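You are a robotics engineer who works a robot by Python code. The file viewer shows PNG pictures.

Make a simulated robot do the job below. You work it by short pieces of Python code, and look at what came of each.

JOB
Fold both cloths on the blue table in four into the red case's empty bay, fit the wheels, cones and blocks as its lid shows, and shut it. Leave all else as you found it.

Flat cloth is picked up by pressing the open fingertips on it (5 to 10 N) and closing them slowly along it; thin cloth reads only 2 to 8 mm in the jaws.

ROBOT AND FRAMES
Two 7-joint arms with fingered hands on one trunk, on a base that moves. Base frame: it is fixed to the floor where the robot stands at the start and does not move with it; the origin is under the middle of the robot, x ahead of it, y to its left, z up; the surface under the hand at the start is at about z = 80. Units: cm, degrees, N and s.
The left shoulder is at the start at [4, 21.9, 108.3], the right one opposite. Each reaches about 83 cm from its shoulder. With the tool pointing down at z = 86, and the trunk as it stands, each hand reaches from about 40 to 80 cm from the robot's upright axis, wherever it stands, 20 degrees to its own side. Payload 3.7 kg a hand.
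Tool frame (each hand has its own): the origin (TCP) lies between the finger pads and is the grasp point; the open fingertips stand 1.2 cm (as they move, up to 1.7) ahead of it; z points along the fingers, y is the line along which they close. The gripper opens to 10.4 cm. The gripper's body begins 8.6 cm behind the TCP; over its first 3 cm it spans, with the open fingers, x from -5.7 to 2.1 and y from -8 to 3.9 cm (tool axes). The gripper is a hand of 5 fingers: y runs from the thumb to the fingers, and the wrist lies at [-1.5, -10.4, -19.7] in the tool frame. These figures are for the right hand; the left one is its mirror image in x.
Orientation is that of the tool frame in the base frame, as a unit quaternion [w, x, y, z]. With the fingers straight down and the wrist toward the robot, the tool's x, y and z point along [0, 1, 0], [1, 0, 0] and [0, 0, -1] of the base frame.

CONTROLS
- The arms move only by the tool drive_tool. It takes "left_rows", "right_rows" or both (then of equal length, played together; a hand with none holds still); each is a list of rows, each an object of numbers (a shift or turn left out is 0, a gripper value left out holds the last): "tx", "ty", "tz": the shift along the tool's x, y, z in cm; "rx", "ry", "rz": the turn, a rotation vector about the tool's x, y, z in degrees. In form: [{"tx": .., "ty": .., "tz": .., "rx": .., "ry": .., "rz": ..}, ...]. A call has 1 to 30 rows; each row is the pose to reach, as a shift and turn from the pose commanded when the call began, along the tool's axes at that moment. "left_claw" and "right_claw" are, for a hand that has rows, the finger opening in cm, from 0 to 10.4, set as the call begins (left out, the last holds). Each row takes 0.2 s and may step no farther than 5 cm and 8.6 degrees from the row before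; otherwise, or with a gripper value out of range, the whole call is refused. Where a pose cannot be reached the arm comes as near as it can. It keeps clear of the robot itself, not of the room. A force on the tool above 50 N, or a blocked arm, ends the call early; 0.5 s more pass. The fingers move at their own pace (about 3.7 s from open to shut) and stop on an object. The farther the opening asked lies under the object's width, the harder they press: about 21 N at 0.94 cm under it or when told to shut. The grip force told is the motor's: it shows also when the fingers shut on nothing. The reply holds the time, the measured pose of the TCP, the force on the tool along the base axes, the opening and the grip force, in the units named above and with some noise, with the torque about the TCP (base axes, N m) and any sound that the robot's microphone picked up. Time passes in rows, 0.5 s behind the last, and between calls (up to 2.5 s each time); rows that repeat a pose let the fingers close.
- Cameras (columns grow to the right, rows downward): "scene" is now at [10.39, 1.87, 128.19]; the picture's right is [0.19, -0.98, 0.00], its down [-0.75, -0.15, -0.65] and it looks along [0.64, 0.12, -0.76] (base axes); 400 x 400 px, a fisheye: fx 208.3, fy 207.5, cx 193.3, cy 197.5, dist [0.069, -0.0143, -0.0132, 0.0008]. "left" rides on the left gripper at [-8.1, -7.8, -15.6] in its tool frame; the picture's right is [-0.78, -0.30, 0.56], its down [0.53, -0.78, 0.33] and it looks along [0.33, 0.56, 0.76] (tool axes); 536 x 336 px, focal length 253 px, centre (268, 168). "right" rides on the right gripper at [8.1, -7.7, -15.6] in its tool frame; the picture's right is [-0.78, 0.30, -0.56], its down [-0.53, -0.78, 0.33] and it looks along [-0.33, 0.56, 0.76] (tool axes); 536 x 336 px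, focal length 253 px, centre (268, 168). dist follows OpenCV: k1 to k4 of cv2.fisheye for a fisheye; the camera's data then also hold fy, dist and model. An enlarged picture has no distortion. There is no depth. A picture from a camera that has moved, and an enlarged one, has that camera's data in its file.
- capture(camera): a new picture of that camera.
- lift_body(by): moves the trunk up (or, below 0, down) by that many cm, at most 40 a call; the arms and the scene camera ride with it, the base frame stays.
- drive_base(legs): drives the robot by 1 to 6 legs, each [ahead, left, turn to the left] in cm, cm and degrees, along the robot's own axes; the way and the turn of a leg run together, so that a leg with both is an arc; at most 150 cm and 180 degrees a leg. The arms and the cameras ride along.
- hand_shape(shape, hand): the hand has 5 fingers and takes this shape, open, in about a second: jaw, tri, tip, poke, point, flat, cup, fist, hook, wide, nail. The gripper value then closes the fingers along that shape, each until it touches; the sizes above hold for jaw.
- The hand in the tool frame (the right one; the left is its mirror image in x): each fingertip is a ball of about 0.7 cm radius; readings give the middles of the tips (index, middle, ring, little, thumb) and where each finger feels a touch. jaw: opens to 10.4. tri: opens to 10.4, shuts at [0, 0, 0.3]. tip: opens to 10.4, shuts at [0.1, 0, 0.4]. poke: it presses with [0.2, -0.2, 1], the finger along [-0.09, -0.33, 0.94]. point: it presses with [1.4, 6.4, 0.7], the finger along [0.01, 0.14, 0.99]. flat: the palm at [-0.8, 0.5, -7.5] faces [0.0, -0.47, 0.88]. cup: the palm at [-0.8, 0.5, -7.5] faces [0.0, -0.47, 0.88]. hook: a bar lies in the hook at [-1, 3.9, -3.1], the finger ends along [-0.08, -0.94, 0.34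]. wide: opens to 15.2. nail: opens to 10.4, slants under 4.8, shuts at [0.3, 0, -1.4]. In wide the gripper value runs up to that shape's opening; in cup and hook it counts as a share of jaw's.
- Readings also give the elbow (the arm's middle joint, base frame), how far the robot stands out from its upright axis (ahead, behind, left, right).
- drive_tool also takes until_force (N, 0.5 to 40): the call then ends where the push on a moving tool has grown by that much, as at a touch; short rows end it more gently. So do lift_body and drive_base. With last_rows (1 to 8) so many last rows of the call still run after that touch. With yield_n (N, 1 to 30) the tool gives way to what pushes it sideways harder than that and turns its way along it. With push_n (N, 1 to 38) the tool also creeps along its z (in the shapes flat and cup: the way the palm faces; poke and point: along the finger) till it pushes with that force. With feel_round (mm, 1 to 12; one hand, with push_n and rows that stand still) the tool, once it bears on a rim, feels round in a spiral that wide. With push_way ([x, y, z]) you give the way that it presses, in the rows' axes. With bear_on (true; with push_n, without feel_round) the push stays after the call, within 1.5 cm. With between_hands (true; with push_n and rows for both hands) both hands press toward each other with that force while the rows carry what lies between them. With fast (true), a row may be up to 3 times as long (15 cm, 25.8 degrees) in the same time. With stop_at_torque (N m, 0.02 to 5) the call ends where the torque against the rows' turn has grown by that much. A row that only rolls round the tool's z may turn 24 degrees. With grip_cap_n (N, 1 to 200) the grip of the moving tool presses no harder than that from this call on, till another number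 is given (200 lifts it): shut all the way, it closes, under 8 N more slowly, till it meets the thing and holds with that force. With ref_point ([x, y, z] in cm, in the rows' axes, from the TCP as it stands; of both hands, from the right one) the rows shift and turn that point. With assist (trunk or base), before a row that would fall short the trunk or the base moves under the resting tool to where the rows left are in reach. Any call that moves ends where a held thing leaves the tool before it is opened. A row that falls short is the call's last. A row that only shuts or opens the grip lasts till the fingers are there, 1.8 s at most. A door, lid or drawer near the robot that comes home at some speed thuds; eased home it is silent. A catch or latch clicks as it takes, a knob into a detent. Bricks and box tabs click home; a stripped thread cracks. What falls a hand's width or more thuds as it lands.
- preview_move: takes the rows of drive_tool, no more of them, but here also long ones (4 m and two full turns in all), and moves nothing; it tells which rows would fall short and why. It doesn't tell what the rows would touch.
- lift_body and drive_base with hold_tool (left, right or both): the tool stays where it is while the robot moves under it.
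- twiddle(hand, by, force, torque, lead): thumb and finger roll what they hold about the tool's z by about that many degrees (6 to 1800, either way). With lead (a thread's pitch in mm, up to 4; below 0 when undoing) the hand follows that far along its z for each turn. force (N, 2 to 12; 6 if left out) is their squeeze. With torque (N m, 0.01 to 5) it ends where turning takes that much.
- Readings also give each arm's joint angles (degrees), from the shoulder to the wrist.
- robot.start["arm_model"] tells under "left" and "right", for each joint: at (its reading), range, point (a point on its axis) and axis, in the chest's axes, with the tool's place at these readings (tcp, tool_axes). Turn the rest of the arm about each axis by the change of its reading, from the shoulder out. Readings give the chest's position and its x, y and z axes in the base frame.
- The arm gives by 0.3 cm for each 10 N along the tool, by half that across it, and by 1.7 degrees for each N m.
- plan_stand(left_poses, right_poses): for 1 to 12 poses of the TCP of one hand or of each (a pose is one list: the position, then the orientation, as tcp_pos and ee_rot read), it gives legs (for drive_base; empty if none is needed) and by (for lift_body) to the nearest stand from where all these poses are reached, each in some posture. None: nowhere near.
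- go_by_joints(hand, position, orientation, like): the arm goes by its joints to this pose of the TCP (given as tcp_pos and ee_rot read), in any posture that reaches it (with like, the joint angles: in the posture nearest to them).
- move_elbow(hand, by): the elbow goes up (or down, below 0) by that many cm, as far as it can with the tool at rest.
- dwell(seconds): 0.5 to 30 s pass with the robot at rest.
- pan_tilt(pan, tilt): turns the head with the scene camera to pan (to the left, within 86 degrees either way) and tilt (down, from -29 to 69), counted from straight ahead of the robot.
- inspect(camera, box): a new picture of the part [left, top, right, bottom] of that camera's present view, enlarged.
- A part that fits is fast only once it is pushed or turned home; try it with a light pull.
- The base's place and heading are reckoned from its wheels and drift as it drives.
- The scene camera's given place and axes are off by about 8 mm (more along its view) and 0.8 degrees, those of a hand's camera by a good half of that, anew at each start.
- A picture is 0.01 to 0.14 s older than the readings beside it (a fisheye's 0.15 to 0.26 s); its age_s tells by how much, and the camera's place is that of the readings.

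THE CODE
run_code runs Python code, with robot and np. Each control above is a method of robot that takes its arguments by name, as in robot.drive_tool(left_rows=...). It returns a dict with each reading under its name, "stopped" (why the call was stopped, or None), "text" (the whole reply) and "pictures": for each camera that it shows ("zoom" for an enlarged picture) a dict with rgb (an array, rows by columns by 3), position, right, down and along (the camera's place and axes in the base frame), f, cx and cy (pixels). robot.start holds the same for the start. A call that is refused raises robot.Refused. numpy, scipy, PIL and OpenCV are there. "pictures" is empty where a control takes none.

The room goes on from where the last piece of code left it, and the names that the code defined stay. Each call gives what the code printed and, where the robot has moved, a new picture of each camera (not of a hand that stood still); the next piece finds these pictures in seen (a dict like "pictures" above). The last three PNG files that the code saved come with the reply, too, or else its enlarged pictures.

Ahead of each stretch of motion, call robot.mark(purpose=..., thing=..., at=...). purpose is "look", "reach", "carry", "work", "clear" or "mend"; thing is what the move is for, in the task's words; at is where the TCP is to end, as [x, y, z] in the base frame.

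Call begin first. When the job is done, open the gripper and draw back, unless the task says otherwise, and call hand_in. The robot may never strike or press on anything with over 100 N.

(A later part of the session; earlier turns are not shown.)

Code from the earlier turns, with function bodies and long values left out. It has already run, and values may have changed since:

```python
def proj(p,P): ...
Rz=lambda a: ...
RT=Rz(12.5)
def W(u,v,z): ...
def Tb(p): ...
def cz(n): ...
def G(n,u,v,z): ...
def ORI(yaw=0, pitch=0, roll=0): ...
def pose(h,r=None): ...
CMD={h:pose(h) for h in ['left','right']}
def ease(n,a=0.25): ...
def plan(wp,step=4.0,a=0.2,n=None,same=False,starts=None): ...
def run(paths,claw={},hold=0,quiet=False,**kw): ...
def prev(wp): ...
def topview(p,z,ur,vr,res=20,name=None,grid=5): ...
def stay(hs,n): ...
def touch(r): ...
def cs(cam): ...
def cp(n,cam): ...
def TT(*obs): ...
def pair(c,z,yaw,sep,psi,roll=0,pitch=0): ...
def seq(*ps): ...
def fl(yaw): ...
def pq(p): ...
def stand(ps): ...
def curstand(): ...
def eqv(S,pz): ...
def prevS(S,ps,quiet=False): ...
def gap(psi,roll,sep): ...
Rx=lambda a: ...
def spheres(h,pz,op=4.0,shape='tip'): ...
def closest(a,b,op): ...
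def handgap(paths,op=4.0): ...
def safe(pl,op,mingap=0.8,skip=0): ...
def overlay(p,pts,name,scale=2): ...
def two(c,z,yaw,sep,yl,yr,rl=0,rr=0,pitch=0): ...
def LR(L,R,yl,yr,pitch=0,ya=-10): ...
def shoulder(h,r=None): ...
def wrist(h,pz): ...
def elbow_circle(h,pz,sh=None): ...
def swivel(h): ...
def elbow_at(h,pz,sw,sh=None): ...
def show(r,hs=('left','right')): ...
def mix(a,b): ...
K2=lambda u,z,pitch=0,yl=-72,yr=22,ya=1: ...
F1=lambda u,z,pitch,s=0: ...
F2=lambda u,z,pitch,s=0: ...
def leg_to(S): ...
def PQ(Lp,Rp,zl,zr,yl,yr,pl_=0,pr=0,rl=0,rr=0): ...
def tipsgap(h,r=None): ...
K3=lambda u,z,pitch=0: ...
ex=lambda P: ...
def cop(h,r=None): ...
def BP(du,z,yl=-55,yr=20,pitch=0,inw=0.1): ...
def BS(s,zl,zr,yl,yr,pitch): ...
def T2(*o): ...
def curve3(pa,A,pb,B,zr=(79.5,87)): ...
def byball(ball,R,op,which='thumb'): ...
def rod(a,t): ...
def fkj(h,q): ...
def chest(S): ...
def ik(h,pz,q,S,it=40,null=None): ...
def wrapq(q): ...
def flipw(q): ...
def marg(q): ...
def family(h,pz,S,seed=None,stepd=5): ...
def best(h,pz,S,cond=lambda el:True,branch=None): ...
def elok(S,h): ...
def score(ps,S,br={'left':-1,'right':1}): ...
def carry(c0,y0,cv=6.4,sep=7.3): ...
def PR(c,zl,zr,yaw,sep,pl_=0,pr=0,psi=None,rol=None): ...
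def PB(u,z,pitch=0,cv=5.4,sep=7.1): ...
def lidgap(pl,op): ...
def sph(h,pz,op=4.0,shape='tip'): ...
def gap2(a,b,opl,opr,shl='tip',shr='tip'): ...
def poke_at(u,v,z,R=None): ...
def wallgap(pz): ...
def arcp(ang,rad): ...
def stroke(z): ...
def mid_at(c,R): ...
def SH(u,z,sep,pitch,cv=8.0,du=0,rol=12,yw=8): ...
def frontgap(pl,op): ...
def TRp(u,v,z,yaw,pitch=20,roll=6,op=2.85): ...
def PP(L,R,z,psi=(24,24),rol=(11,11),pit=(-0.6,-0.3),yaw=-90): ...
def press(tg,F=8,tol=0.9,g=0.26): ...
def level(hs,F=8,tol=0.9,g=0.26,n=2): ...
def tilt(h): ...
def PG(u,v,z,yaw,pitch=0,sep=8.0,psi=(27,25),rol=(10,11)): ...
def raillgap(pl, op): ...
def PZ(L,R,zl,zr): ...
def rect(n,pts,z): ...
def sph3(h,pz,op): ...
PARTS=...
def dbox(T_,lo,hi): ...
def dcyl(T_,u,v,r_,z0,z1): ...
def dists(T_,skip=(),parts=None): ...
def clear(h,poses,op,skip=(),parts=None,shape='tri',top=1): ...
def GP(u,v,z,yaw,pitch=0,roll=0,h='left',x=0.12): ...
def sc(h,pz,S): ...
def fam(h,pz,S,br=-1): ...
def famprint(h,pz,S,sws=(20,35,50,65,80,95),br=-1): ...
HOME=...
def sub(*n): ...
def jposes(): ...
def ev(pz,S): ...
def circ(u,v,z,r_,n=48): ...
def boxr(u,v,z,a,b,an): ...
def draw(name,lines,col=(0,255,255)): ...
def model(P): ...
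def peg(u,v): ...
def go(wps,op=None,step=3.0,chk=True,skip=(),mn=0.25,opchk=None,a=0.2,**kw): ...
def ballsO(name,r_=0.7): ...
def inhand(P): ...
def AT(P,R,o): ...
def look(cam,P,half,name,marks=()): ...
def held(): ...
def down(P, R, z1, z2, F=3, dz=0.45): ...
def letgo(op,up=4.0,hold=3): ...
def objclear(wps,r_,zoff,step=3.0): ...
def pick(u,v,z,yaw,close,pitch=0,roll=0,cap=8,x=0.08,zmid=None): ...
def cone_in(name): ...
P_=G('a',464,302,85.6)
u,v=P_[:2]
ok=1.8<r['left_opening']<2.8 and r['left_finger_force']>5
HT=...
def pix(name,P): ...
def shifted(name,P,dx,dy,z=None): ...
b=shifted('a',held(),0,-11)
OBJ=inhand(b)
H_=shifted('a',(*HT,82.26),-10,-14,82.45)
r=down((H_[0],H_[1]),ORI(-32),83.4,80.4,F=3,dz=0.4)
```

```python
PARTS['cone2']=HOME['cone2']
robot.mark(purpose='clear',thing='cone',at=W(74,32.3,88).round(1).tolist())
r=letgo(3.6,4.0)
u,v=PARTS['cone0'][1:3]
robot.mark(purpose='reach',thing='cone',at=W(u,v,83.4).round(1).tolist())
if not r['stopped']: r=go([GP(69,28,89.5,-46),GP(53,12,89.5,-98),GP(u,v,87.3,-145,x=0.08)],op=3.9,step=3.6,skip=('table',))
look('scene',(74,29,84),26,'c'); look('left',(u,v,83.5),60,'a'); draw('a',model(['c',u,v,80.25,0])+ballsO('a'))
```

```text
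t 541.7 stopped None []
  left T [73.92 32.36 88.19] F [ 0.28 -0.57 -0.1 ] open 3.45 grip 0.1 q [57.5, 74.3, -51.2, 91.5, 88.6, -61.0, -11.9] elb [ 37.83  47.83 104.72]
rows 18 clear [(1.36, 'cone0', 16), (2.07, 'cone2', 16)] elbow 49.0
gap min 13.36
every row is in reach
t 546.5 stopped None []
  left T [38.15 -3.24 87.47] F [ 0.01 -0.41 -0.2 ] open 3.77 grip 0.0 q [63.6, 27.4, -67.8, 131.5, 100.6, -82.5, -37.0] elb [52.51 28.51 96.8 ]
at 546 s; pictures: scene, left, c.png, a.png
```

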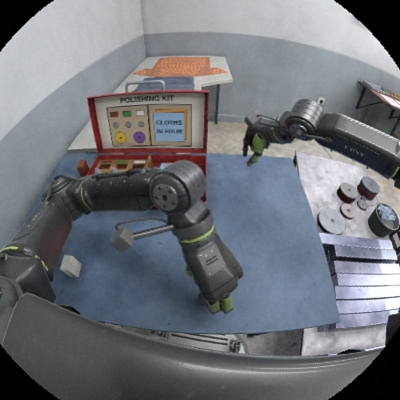

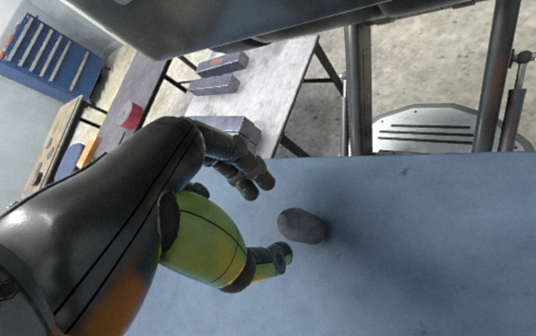

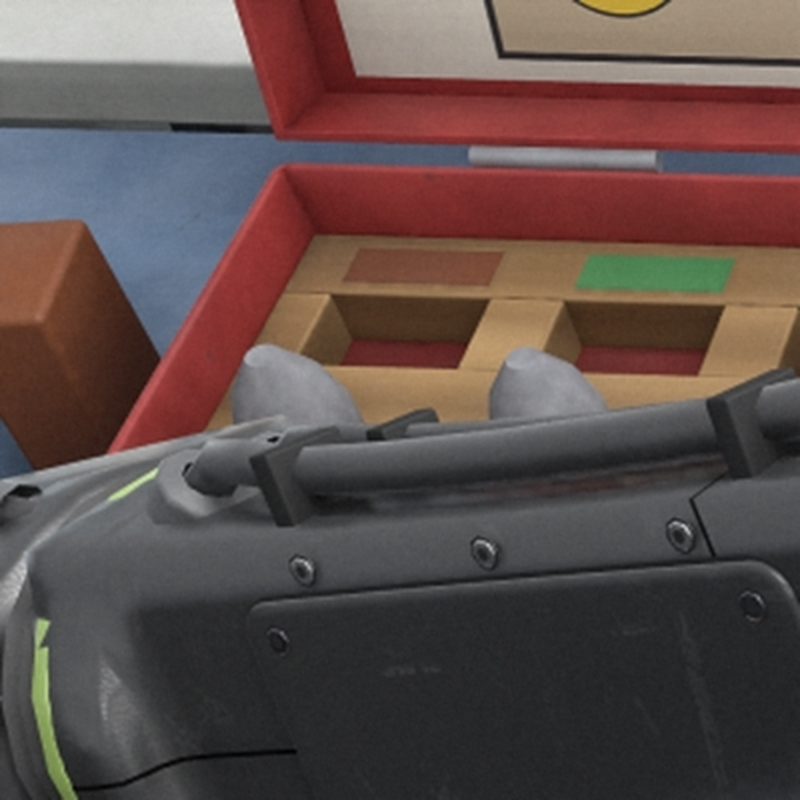

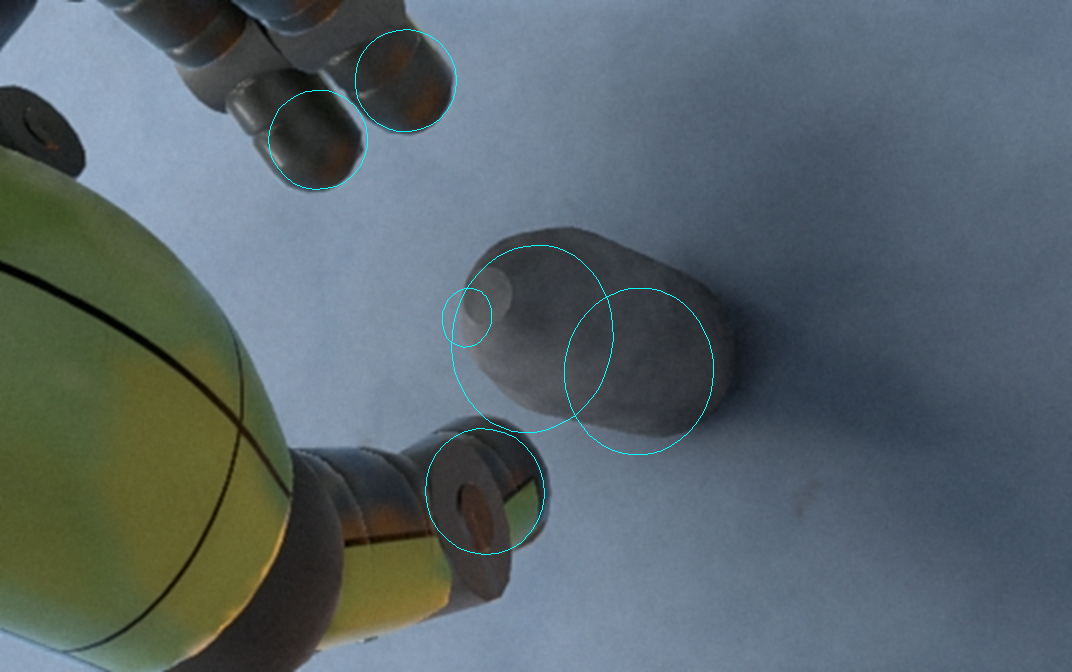

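```python
P_=G('a',488,295,85.6); print(P_); u,v=P_[:2]; PARTS['cone0'][1:3]=u,v
print([(y,clear('left',GP(74,19.75,83.7,y),3.3,('cone0','tray'))) for y in (-40,-45,-50,-55,-60,-70,-90)])
r=pick(u,v,83.25,-145,1.6)
ok=1.8<r['left_opening']<2.8 and r['left_finger_force']>5
if ok:
    OBJ=inhand((u,v,80.25)); print(OBJ); PARTS.pop('cone0')
    HT=(74.0,19.8)
    robot.mark(purpose='carry',thing='cone',at=W(*HT,84).round(1).tolist())
    wps=[AT((u+0.4,v+0.2,83.0),ORI(-143),OBJ),AT((52,6,87.3),ORI(-105),OBJ),AT((69,16.8,87.6),ORI(-62),OBJ),AT((*HT,85.6),ORI(-52),OBJ)]
    oc=objclear(wps,1.35,0,3.6); print(oc)
    if oc[0]>0.9: r=go(wps,step=3.6,skip=('table',),opchk=2.7)
    look('scene',(*HT,86),26,'c'); cone_in('c')
    look('left',(*HT,86.5),48,'a'); cone_in('a'); print(held())
```

```text
[38.01 -3.11 85.6 ]
[(-40, (0.3, 'purple', 23)), (-45, (0.46, 'purple', 23)), (-50, (0.42, 'div', 2)), (-55, (0.35, 'div', 2)), (-60, (0.29, 'div', 2)), (-70, (0.23, 'div', 2)), (-90, (0.33, 'div', 16))]
t 547.7 stopped None []
  left T [37.78 -3.   83.45] F [-0.01 -0.51 -0.1 ] open 3.77 grip 0.0 q [58.6, 29.3, -71.8, 131.3, 94.3, -80.4, -40.8] elb [51.05 29.66 94.6 ]
t 549.6 stopped None []
  left T [37.78 -3.   83.48] F [ 0.07 -0.63 -0.1 ] open 2.0 grip 5.2 q [58.6, 29.3, -71.8, 131.3, 94.3, -80.4, -40.8] elb [51.05 29.66 94.6 ]
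[[-0.91, 1.47, 0.45], [0.9, 1.77, 0.39], [2.51, -0.7, -6.25], [3.59, -0.7, -6.89], [-0.01, -1.93, 0.37]]
[[-0.54, 1.13, 0.42], [0.83, 1.32, 0.34], None, None, [0.13, -1.28, 0.24]]
[ 0.22 -0.12  3.23]
(2.5, 'div')
rows 19 clear [(3.76, 'div', 2), (4.0, 'purple', 6)] elbow 44.9
gap min 14.31
every row is in reach
t 554.4 stopped None []
  left T [73.74 19.66 88.82] F [-0.05 -0.71 -0.2 ] open 2.03 grip 5.1 q [62.4, 60.5, -52.2, 94.1, 87.8, -68.1, -17.3] elb [ 43.8   43.66 102.11]
[73.85 19.88 85.59]
at 554 s; pictures: scene, left, c.png, a.png
```

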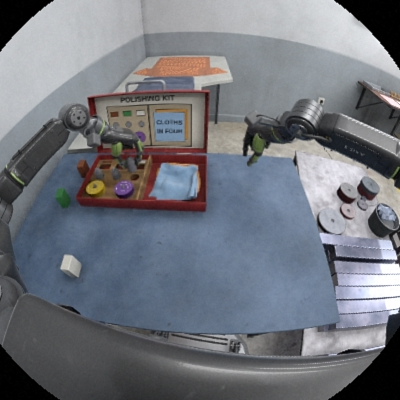

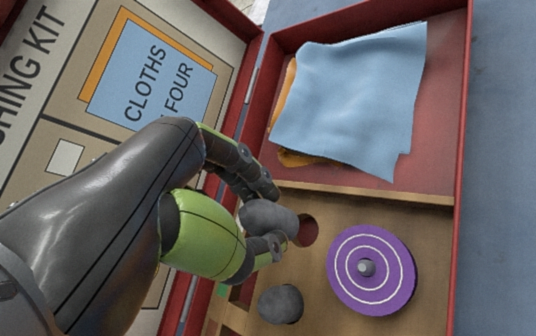

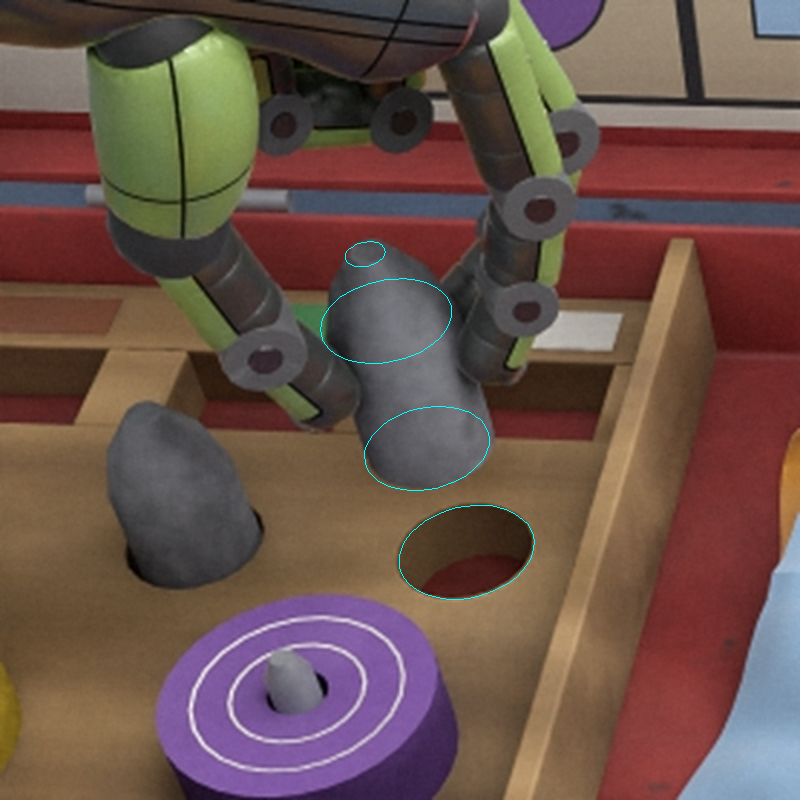

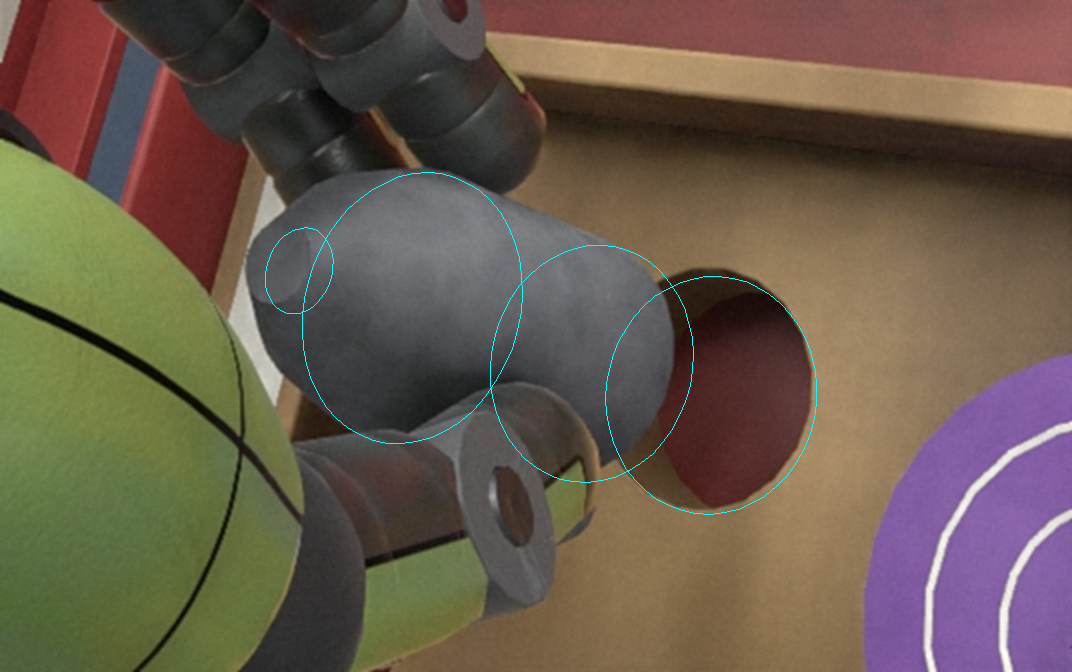

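```python
def tri2(P,da,dc):
    qa=pix('a',P)+da; qc=pix('c',P)+dc; return T2(('a',*qa),('c',*qc))
print(tri2(held(),(-20,-7),(3,-3)),tri2((*HT,82.26),(-4,-8),(-1,-1)))
b=shifted('a',held(),-20,-7); OBJ=inhand(b); H_=shifted('a',(*HT,82.26),-4,-8,82.42); print(b,H_,OBJ)
r=down((H_[0],H_[1]),ORI(-50),83.4,80.4,F=3,dz=0.4)
look('left',(*HT,83),55,'a'); look('scene',(*HT,84),26,'c')
```

```text
(array([74.16, 19.88, 85.46]), [0.06, 0.06]) (array([73.97, 19.75, 82.38]), [0.05, 0.05])
[74.13 19.86 85.59] [74.   19.72 82.42] [0.43 0.07 3.23]
t 557.4 stopped stopped in row 8 (left hand): the force on the tool changed by as much as was asked; the commanded pose now lies on the row's line, as far along as the tool got []
  left T [73.54 19.53 84.22] F [ 0.08 -1.04  0.4 ] open 1.94 grip 6.4 q [56.7, 60.7, -53.4, 94.6, 84.7, -62.0, -16.4] elb [ 43.02  43.83 100.61]
held [73.91 19.74 80.99]
at 557 s; pictures: scene, left, a.png, c.png
```

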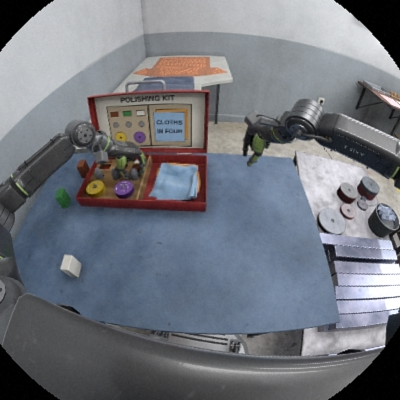

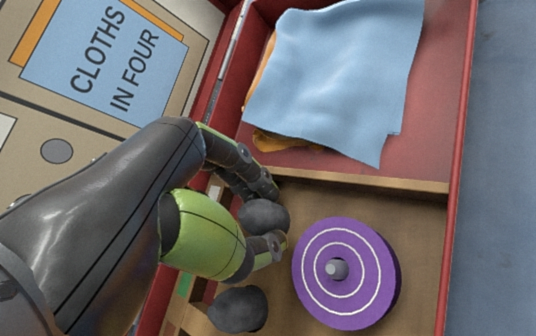

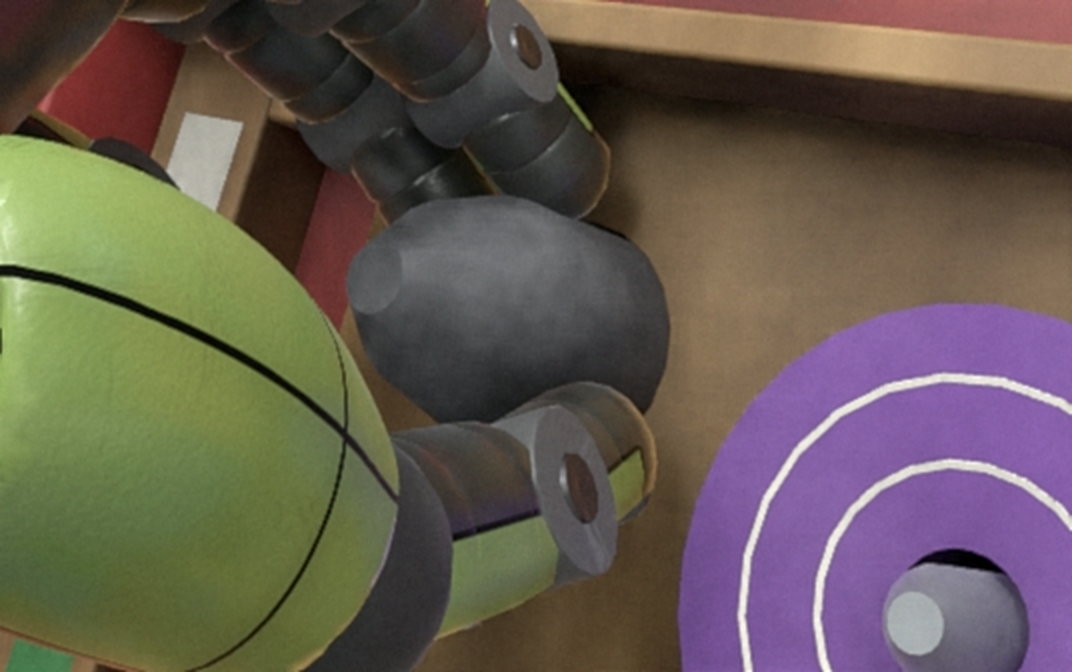

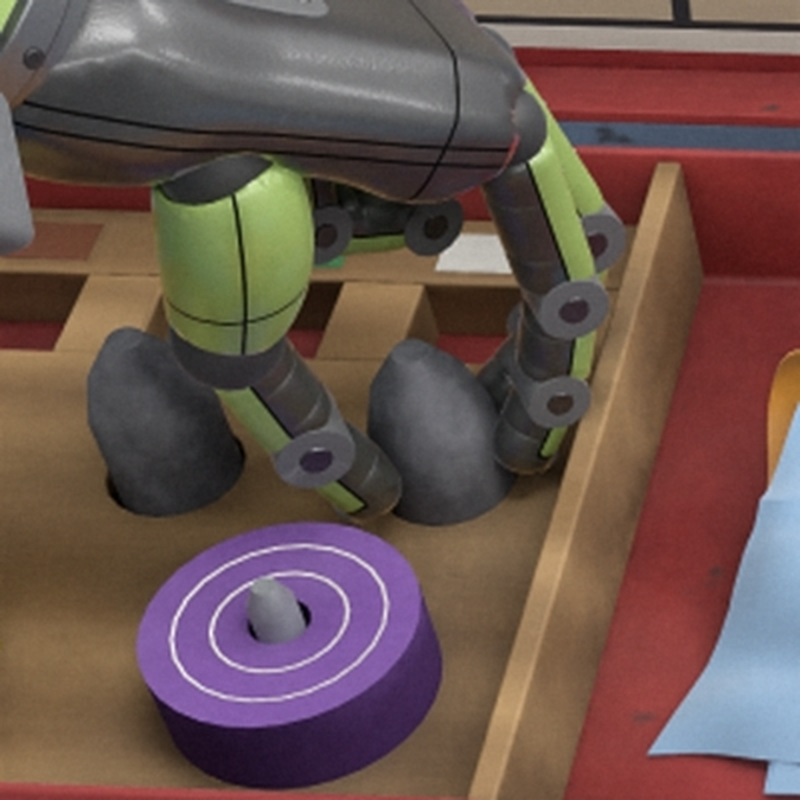

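```python
PARTS['cone0']=HOME['cone0']
robot.mark(purpose='clear',thing='cone',at=W(73.6,19.6,88).round(1).tolist())
r=letgo(3.4,4.0)
u,v=PARTS['white'][1:3]; u-=0.3; v-=0.25
print(famprint('left',GP(u,v,84.6,-86.5,-3,-8),curstand(),(50,65,80,95)))
robot.mark(purpose='reach',thing='white block',at=W(u,v,85).round(1).tolist())
if not r['stopped']: r=go([GP(68,21,89.3,-57,0,-2),GP(52,26.5,89,-78,-2,-6),GP(u,v,87.2,-86.5,-3,-8,x=0.05)],op=3.7,step=3.4,skip=('table',))
look('scene',(74,25,84),30,'c'); look('left',(u,v,83.8),62,'a'); draw('a',model(['b',u,v,80.25,3.5])+ballsO('a'))
```

```text
t 559.9 stopped None []
  left T [73.45 19.53 88.14] F [ 0.07 -0.63 -0.4 ] open 3.31 grip 0.3 q [60.8, 60.8, -51.7, 95.5, 86.1, -67.2, -14.8] elb [ 43.52  43.83 101.81]
[(50, 3, (21, 44, 90)), (65, 14, (19, 48, 97)), (80, 11, (18, 49, 100)), (95, -17, (18, 50, 107))]
rows 13 clear [(1.49, 'white', 16), (1.73, 'cone0', 16)] elbow 50.8
gap min 27.85
every row is in reach
t 563.0 stopped None []
  left T [41.9  29.33 87.43] F [ 0.27 -1.08  0.  ] open 3.51 grip 0.0 q [48.5, 116.3, -64.8, 132.0, 132.0, -61.8, -73.0] elb [ 19.98  49.45 117.71]
at 563 s; pictures: scene, left, c.png, a.png
```

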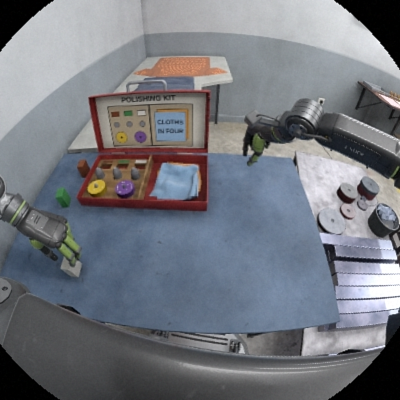

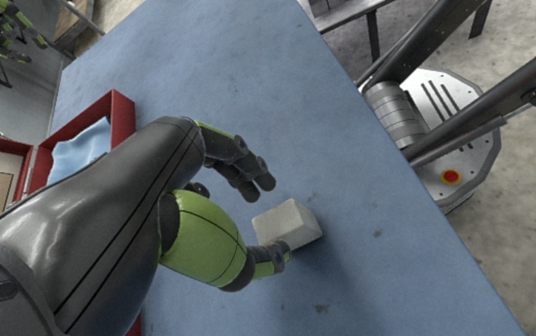

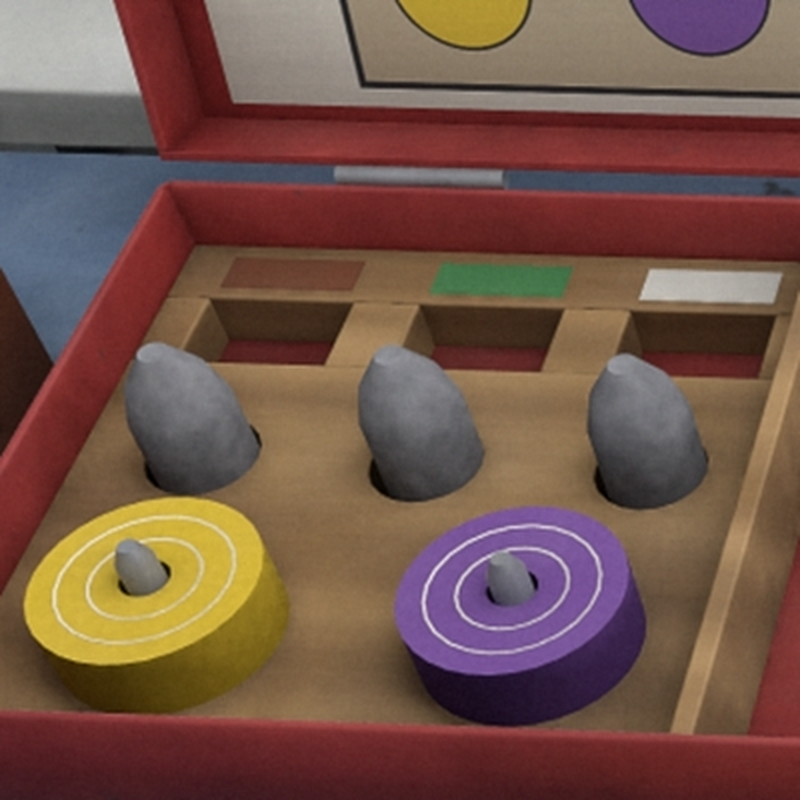

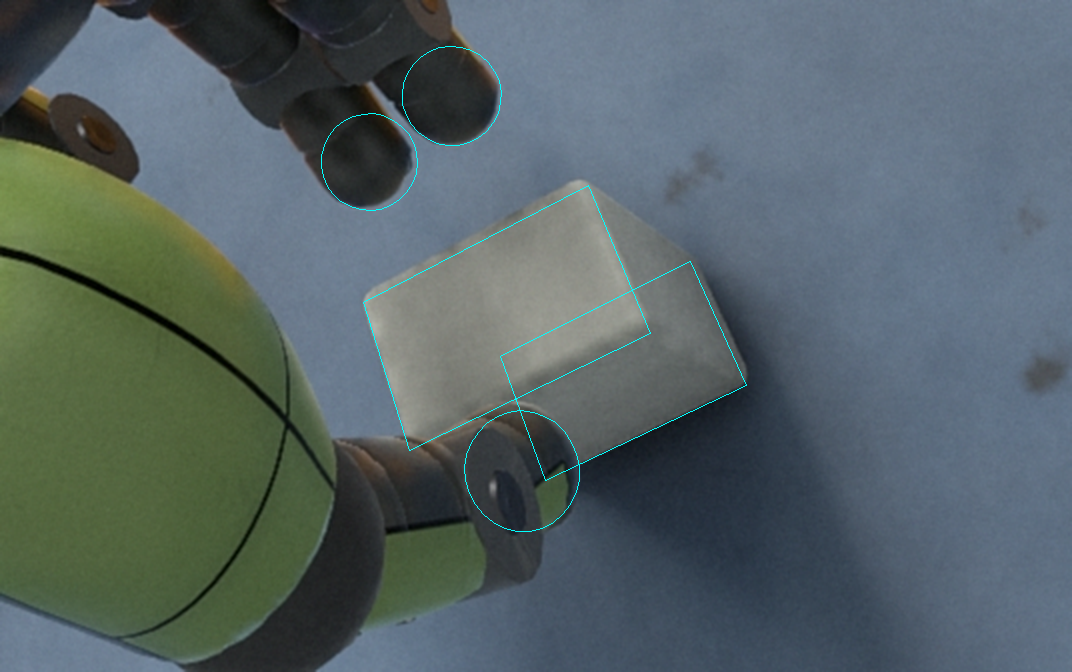

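```python
P_=shifted('a',(u,v,85.4),-3,-6); print(P_); u,v=P_[:2]; PARTS['white'][1:3]=u,v
PT,RL=-3,-8; ANG=3.5
r=pick(u,v,84.55,ANG-90,1.2,PT,RL,x=0.05,zmid=86.3)
def blk():
    p,R=pose('left'); a=RT.T@R@AX; return held(),np.degrees(np.arctan2(a[1],a[0])),RT.T@R@AZ
def blk_in(name):
    b,an,up=blk(); lo=boxr(*b,3.95,2.37,an); draw(name,[lo,lo+5.15*up,boxr(HT[0],HT[1],82.26,4.25,2.7,HA)])
def take_block(u,v,ANG):
    global OBJ,AX,AZ
    p,R=pose('left'); OBJ=inhand((u,v,80.25)); AX=R.T@RT@Rz(ANG)@np.array([1.,0,0]); AZ=R.T@np.array([0,0,1.]); print(OBJ)
ok=1.4<r['left_opening']<2.6 and r['left_finger_force']>4.5
if ok:
    take_block(u,v,ANG); PARTS.pop('white')
    HT=(79.05,19.8); HA=90.3
    robot.mark(purpose='carry',thing='white block',at=W(*HT,85.5).round(1).tolist())
    O=lambda y: ORI(y,PT,RL)
    wps=[AT((u+0.4,v-0.2,83.0),O(ANG-88),OBJ),AT((56,24,87.2),O(-52),OBJ),AT((73,20.2,88.0),O(-8),OBJ),AT((78.4,19.8,87.2),O(-0.5),OBJ),AT((*HT,85.4),O(HA-90),OBJ)]
    oc=objclear(wps,2.0,0,3.4); print(oc)
    if oc[0]>0.8: r=go(wps,step=3.4,skip=('table',),opchk=2.4)
    look('scene',(*HT,86),26,'c'); blk_in('c')
    look('left',(*HT,86.5),52,'a'); blk_in('a'); print(blk())
```

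```text
[42.02 29.3  85.4 ]
t 564.0 stopped None []
  left T [41.87 29.23 84.75] F [ 0.39 -1.01 -0.1 ] open 3.51 grip 0.1 q [46.6, 114.1, -68.6, 131.6, 128.9, -57.6, -74.3] elb [ 21.07  49.73 117.1 ]
t 565.7 stopped None []
  left T [41.87 29.24 84.76] F [ 0.22 -0.87  0.3 ] open 2.09 grip 8.1 q [46.7, 114.2, -68.6, 131.6, 129.0, -57.5, -74.3] elb [ 21.07  49.73 117.1 ]
[[-0.81, 1.57, 0.4], [0.87, 1.72, 0.34], [2.48, -0.67, -6.31], [3.53, -0.84, -6.84], [-0.08, -1.88, 0.27]]
[[-0.8, 1.12, 0.38], [0.84, 1.07, 0.46], None, None, [-0.01, -1.5, 0.31]]
[0.77 0.18 4.44]
(1.7, 'cone0')
rows 20 clear [(3.72, 'cone0', 6), (3.86, 'lid', 18)] elbow 50.9
gap min 21.26
every row is in reach
t 570.2 stopped None []
  left T [79.05 19.6  89.92] F [-0.13 -0.59 -1.2 ] open 2.03 grip 7.8 q [59.9, 49.8, -43.4, 93.4, 54.4, -81.3, 40.9] elb [47.03 39.75 99.29]
(array([79.01, 19.74, 85.41]), np.float64(90.25035517350292), array([-0.,  0.,  1.]))
at 570 s; pictures: scene, left, c.png, a.png
```

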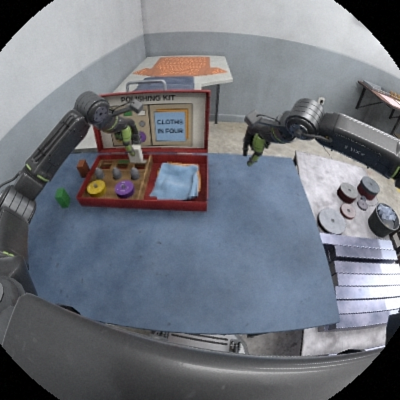

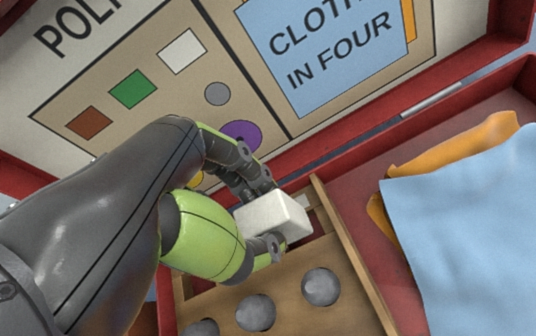

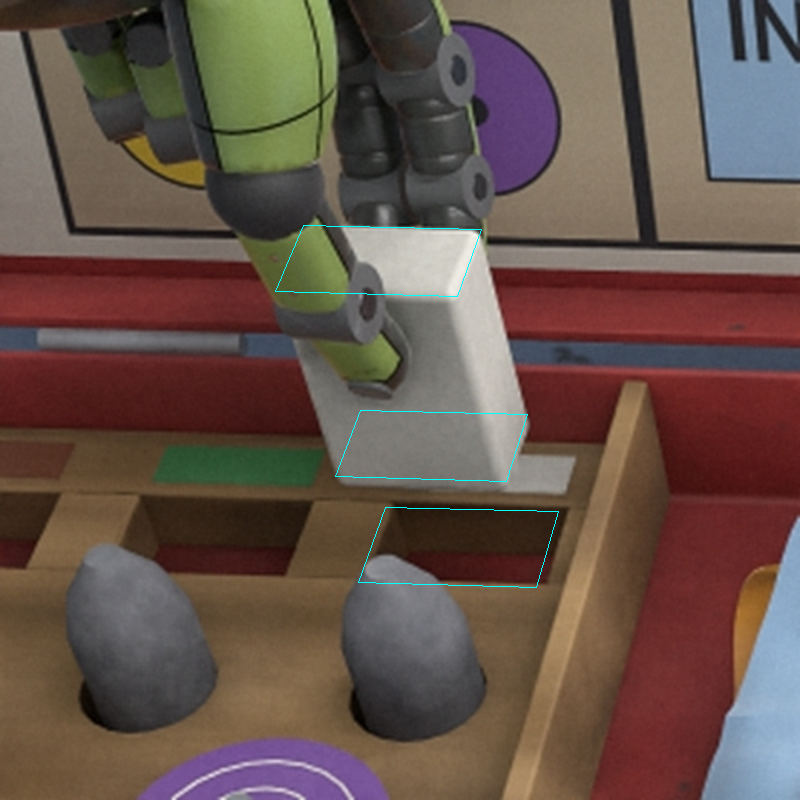

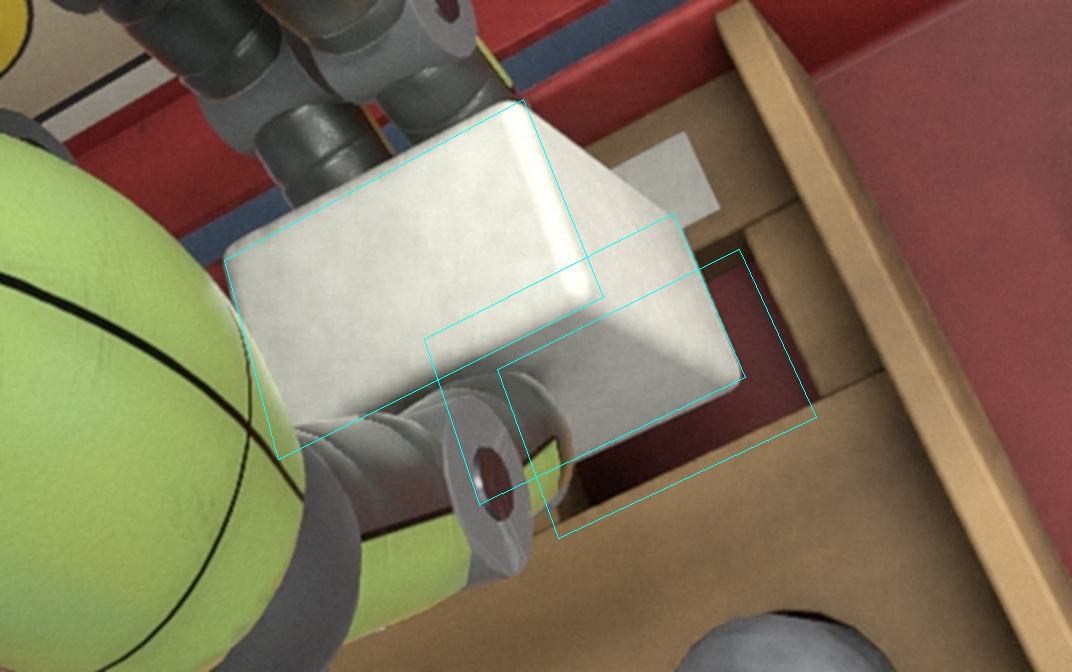

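```python
b,an,up=blk(); lo=boxr(*b,3.95,2.37,an); print(lo[:4].round(2))
print('block NR',T2(('a',745,381),('c',509,491)),G('a',745,381,b[2]),G('a',580,461,b[2]))
print('pocket NR',T2(('a',820,398),('c',546,585)),'FR',T2(('a',743,231),('c',565,510)))
for z in (82.26,82.45): print(G('a',820,398,z),G('a',743,231,z),G('a',545,528,z),G('a',885,369,z))
```

```text
[[77.81 21.71 85.41]
 [80.18 21.72 85.41]
 [80.2  17.77 85.41]
 [77.83 17.76 85.41]]
block NR (array([77.89, 17.81, 85.08]), [0.04, 0.04]) [77.79 17.79 85.41] [77.77 20.2  85.41]
pocket NR (array([77.97, 17.52, 82.12]), [0.01, 0.01]) FR (array([80.69, 17.58, 82.09]), [0.04, 0.04])
[77.94 17.51 82.26] [80.64 17.52 82.26] [77.9  22.06 82.26] [77.93 16.5  82.26]
[77.9  17.48 82.45] [80.57 17.49 82.45] [77.86 21.99 82.45] [77.88 16.48 82.45]
at 570 s; pictures: none, as the robot has not moved
```

```python
c=Tb(CMD['left'][0]+CMD['left'][1]@OBJ); b=held(); print(c,b)
r=down((b[0]+0.27,b[1]-0.12),ORI(HA-90,PT,RL),83.4,80.4,F=3,dz=0.4)
look('left',(*HT,84),60,'a'); look('scene',(*HT,84),26,'c')
```

```text
[79.05 19.8  85.4 ] [79.01 19.74 85.41]
t 573.2 stopped stopped in row 8 (left hand): the force on the tool changed by as much as was asked; the commanded pose now lies on the row's line, as far along as the tool got []
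  left T [79.29 19.38 85.4 ] F [ 0.28 -0.57 -0.3 ] open 2.09 grip 8.0 q [55.7, 49.8, -45.9, 92.3, 52.1, -75.0, 41.9] elb [46.33 39.81 97.9 ]
held [79.25 19.52 80.89]
at 573 s; pictures: scene, left, a.png, c.png
```

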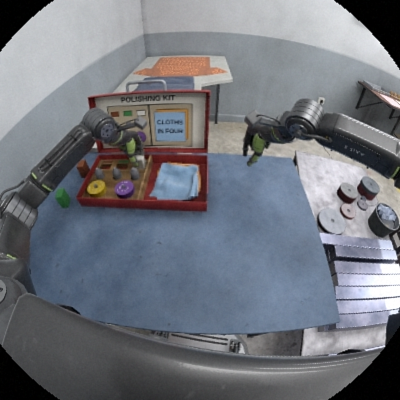

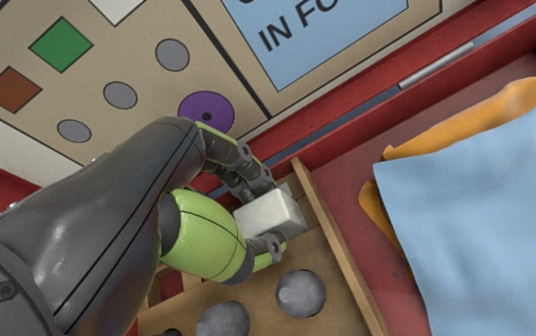

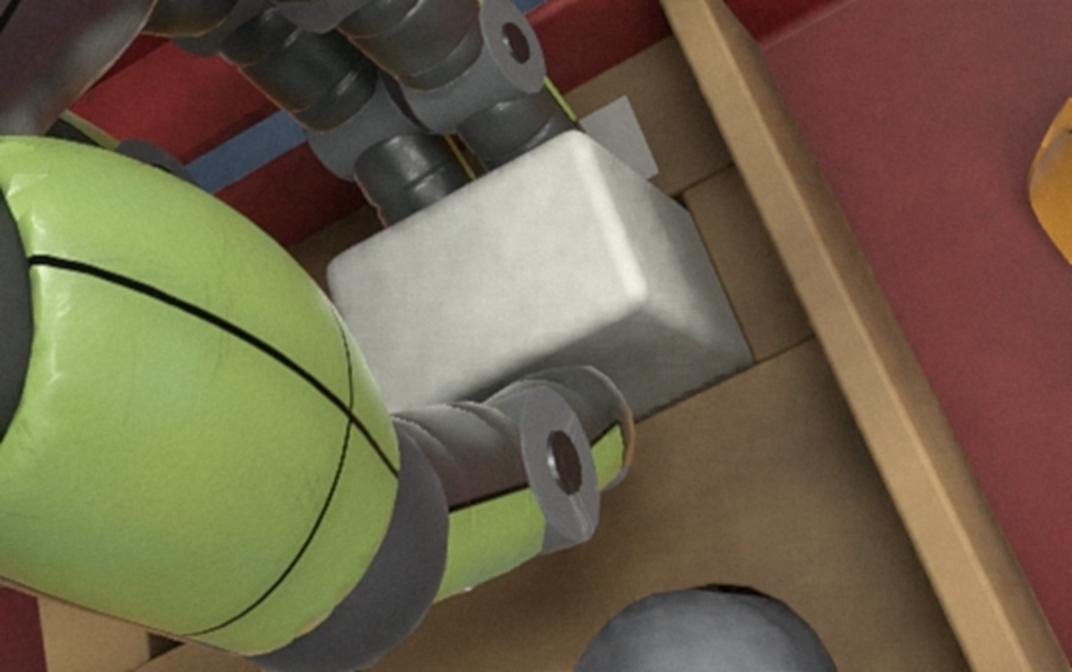

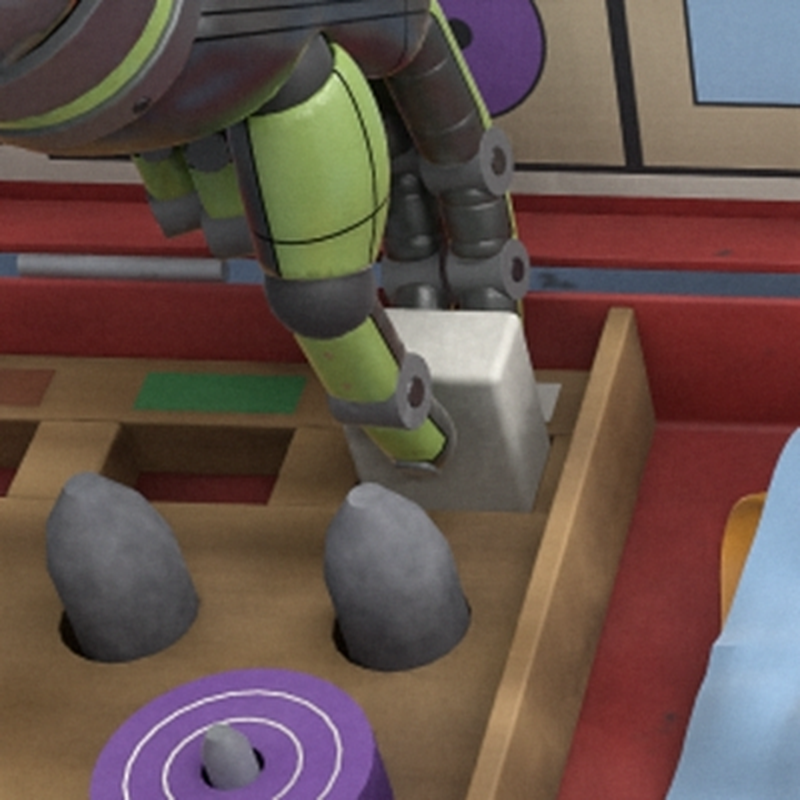

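```python
PARTS['white']=HOME['white']
robot.mark(purpose='clear',thing='white block',at=W(79.2,19.5,88.5).round(1).tolist())
r=letgo(3.1,3.0)
u,v=PARTS['green'][1:3]; ANG=15.2; PT,RL=-3,10
robot.mark(purpose='reach',thing='green block',at=W(u,v,85).round(1).tolist())
if not r['stopped']: r=go([GP(76,24,89.5,-14,-3,-4),GP(68,36,89.3,-55,-3,6),GP(u,v,87.2,ANG-90,PT,RL,x=0.05)],op=3.7,step=3.4,skip=('table',))
look('scene',(77,25,84),30,'c'); look('left',(u,v,83.8),66,'a'); draw('a',model(['b',u,v,80.25,ANG])+ballsO('a'))
```

```text
t 575.3 stopped None []
  left T [79.27 19.44 88.38] F [ 0.33 -0.38 -0.3 ] open 3.22 grip 0.2 q [58.8, 49.8, -44.8, 92.8, 53.8, -78.8, 41.3] elb [46.8  39.71 99.  ]
rows 12 clear [(1.39, 'green', 2), (1.67, 'white', 16)] elbow 49.8
gap min 21.78
every row is in reach
t 578.1 stopped None []
  left T [63.74 42.19 87.53] F [ 0.13 -0.34 -0.2 ] open 3.71 grip 0.0 q [32.4, 93.3, -37.5, 87.8, 124.7, -67.6, -82.5] elb [ 30.05  50.59 110.28]
at 578 s; pictures: scene, left, c.png, a.png
```

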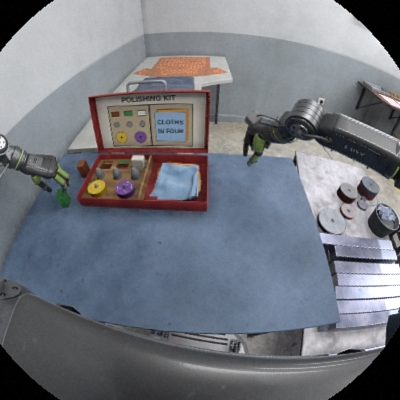

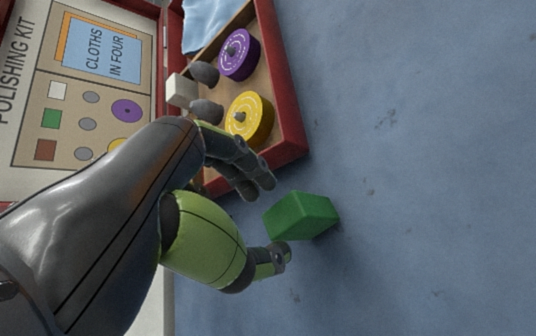

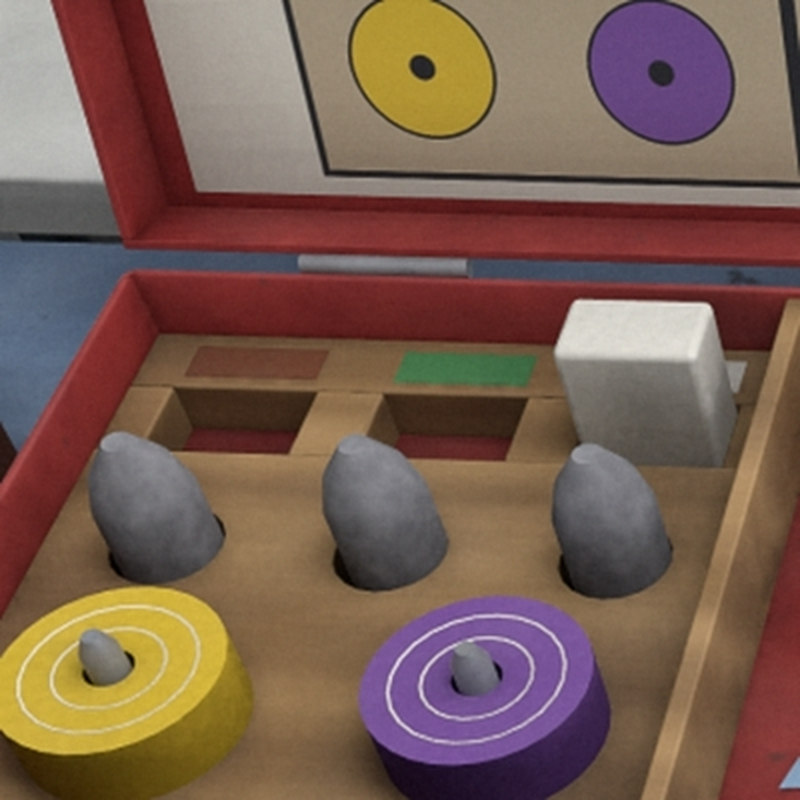

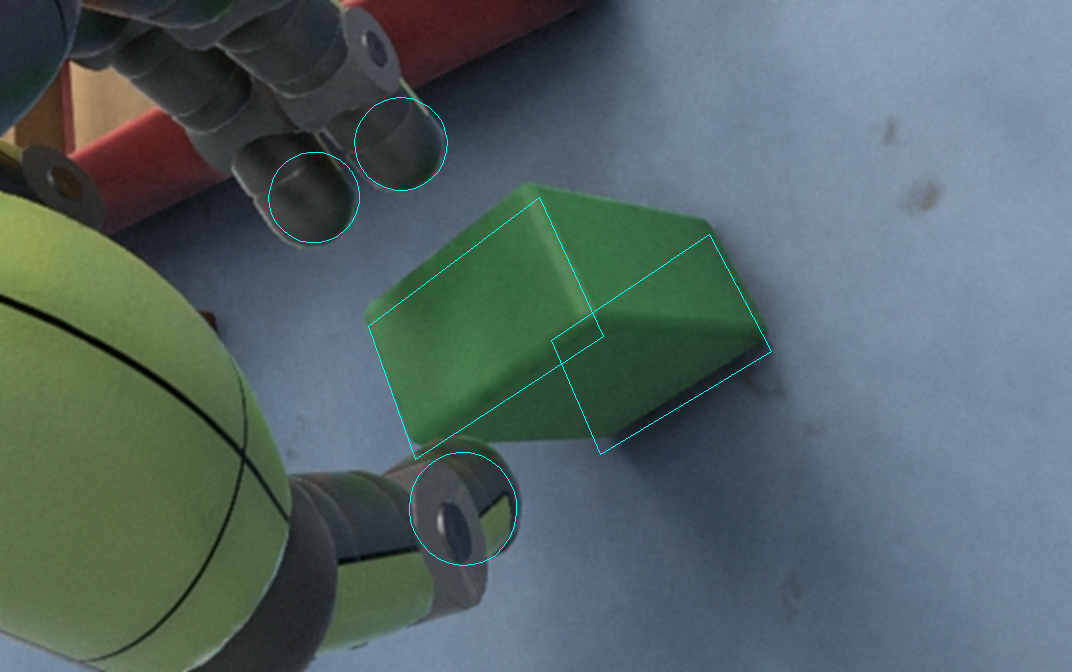

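```python
P_=(shifted('a',(u,v,85.4),-7,-16)+shifted('a',(u,v,80.25),-3,-16))/2; print(P_); u,v=P_[:2]; PARTS['green'][1:3]=u,v
r=pick(u,v,84.5,ANG-90,1.2,PT,RL,x=0.05,zmid=86.3)
ok=1.4<r['left_opening']<2.6 and r['left_finger_force']>4.5
if ok:
    take_block(u,v,ANG); PARTS.pop('green')
    HT=(79.2,25.9); HA=90.4
    robot.mark(purpose='carry',thing='green block',at=W(*HT,85.5).round(1).tolist())
    O=lambda y: ORI(y,PT,RL)
    wps=[AT((u,v,84.2),O(ANG-89),OBJ),AT((67,38,87.8),O(-55),OBJ),AT((75.5,29,88.2),O(-12),OBJ),AT((78.8,26.2,87.3),O(-1),OBJ),AT((*HT,85.4),O(HA-90),OBJ)]
    oc=objclear(wps,2.0,0,3.2); print(oc)
    if oc[0]>0.8: r=go(wps,step=3.2,skip=('table',),opchk=2.4)
    look('scene',(*HT,86),26,'c'); blk_in('c')
    look('left',(*HT,86),56,'a'); blk_in('a'); print(blk())
```

```text
[63.94 41.94 82.83]
t 579.0 stopped None []
  left T [63.82 42.   84.83] F [ 0.23 -0.36 -0.2 ] open 3.71 grip 0.1 q [30.6, 92.3, -39.6, 87.7, 124.9, -64.0, -84.4] elb [ 30.38  50.52 109.68]
t 580.4 stopped None []
  left T [63.82 41.96 84.82] F [ 0.43  0.11 -0.4 ] open 2.29 grip 8.1 q [30.6, 92.3, -39.6, 87.8, 124.9, -64.0, -84.4] elb [ 30.38  50.52 109.68]
[[-0.96, 1.77, 0.41], [0.81, 1.78, 0.28], [2.4, -0.69, -6.32], [3.56, -0.78, -6.79], [0.04, -1.79, 0.25]]
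[[-0.98, 1.21, 0.38], [0.84, 1.38, 0.39], None, None, [-0.04, -1.33, 0.18]]
[-0.68  0.27  4.51]
(1.9, 'back')
rows 14 clear [(3.38, 'lwall', 2), (3.4, 'front', 2)] elbow 50.6
gap min 22.67
every row is in reach
t 583.8 stopped None []
  left T [79.15 25.85 89.95] F [ 0.53 -0.83 -0.9 ] open 2.29 grip 7.7 q [60.5, 49.2, -43.1, 92.4, 43.0, -90.5, 30.1] elb [47.26 39.49 99.51]
(array([79.17, 25.96, 85.38]), np.float64(90.45208353331404), array([ 0.01, -0.  ,  1.  ]))
at 584 s; pictures: scene, left, c.png, a.png
```

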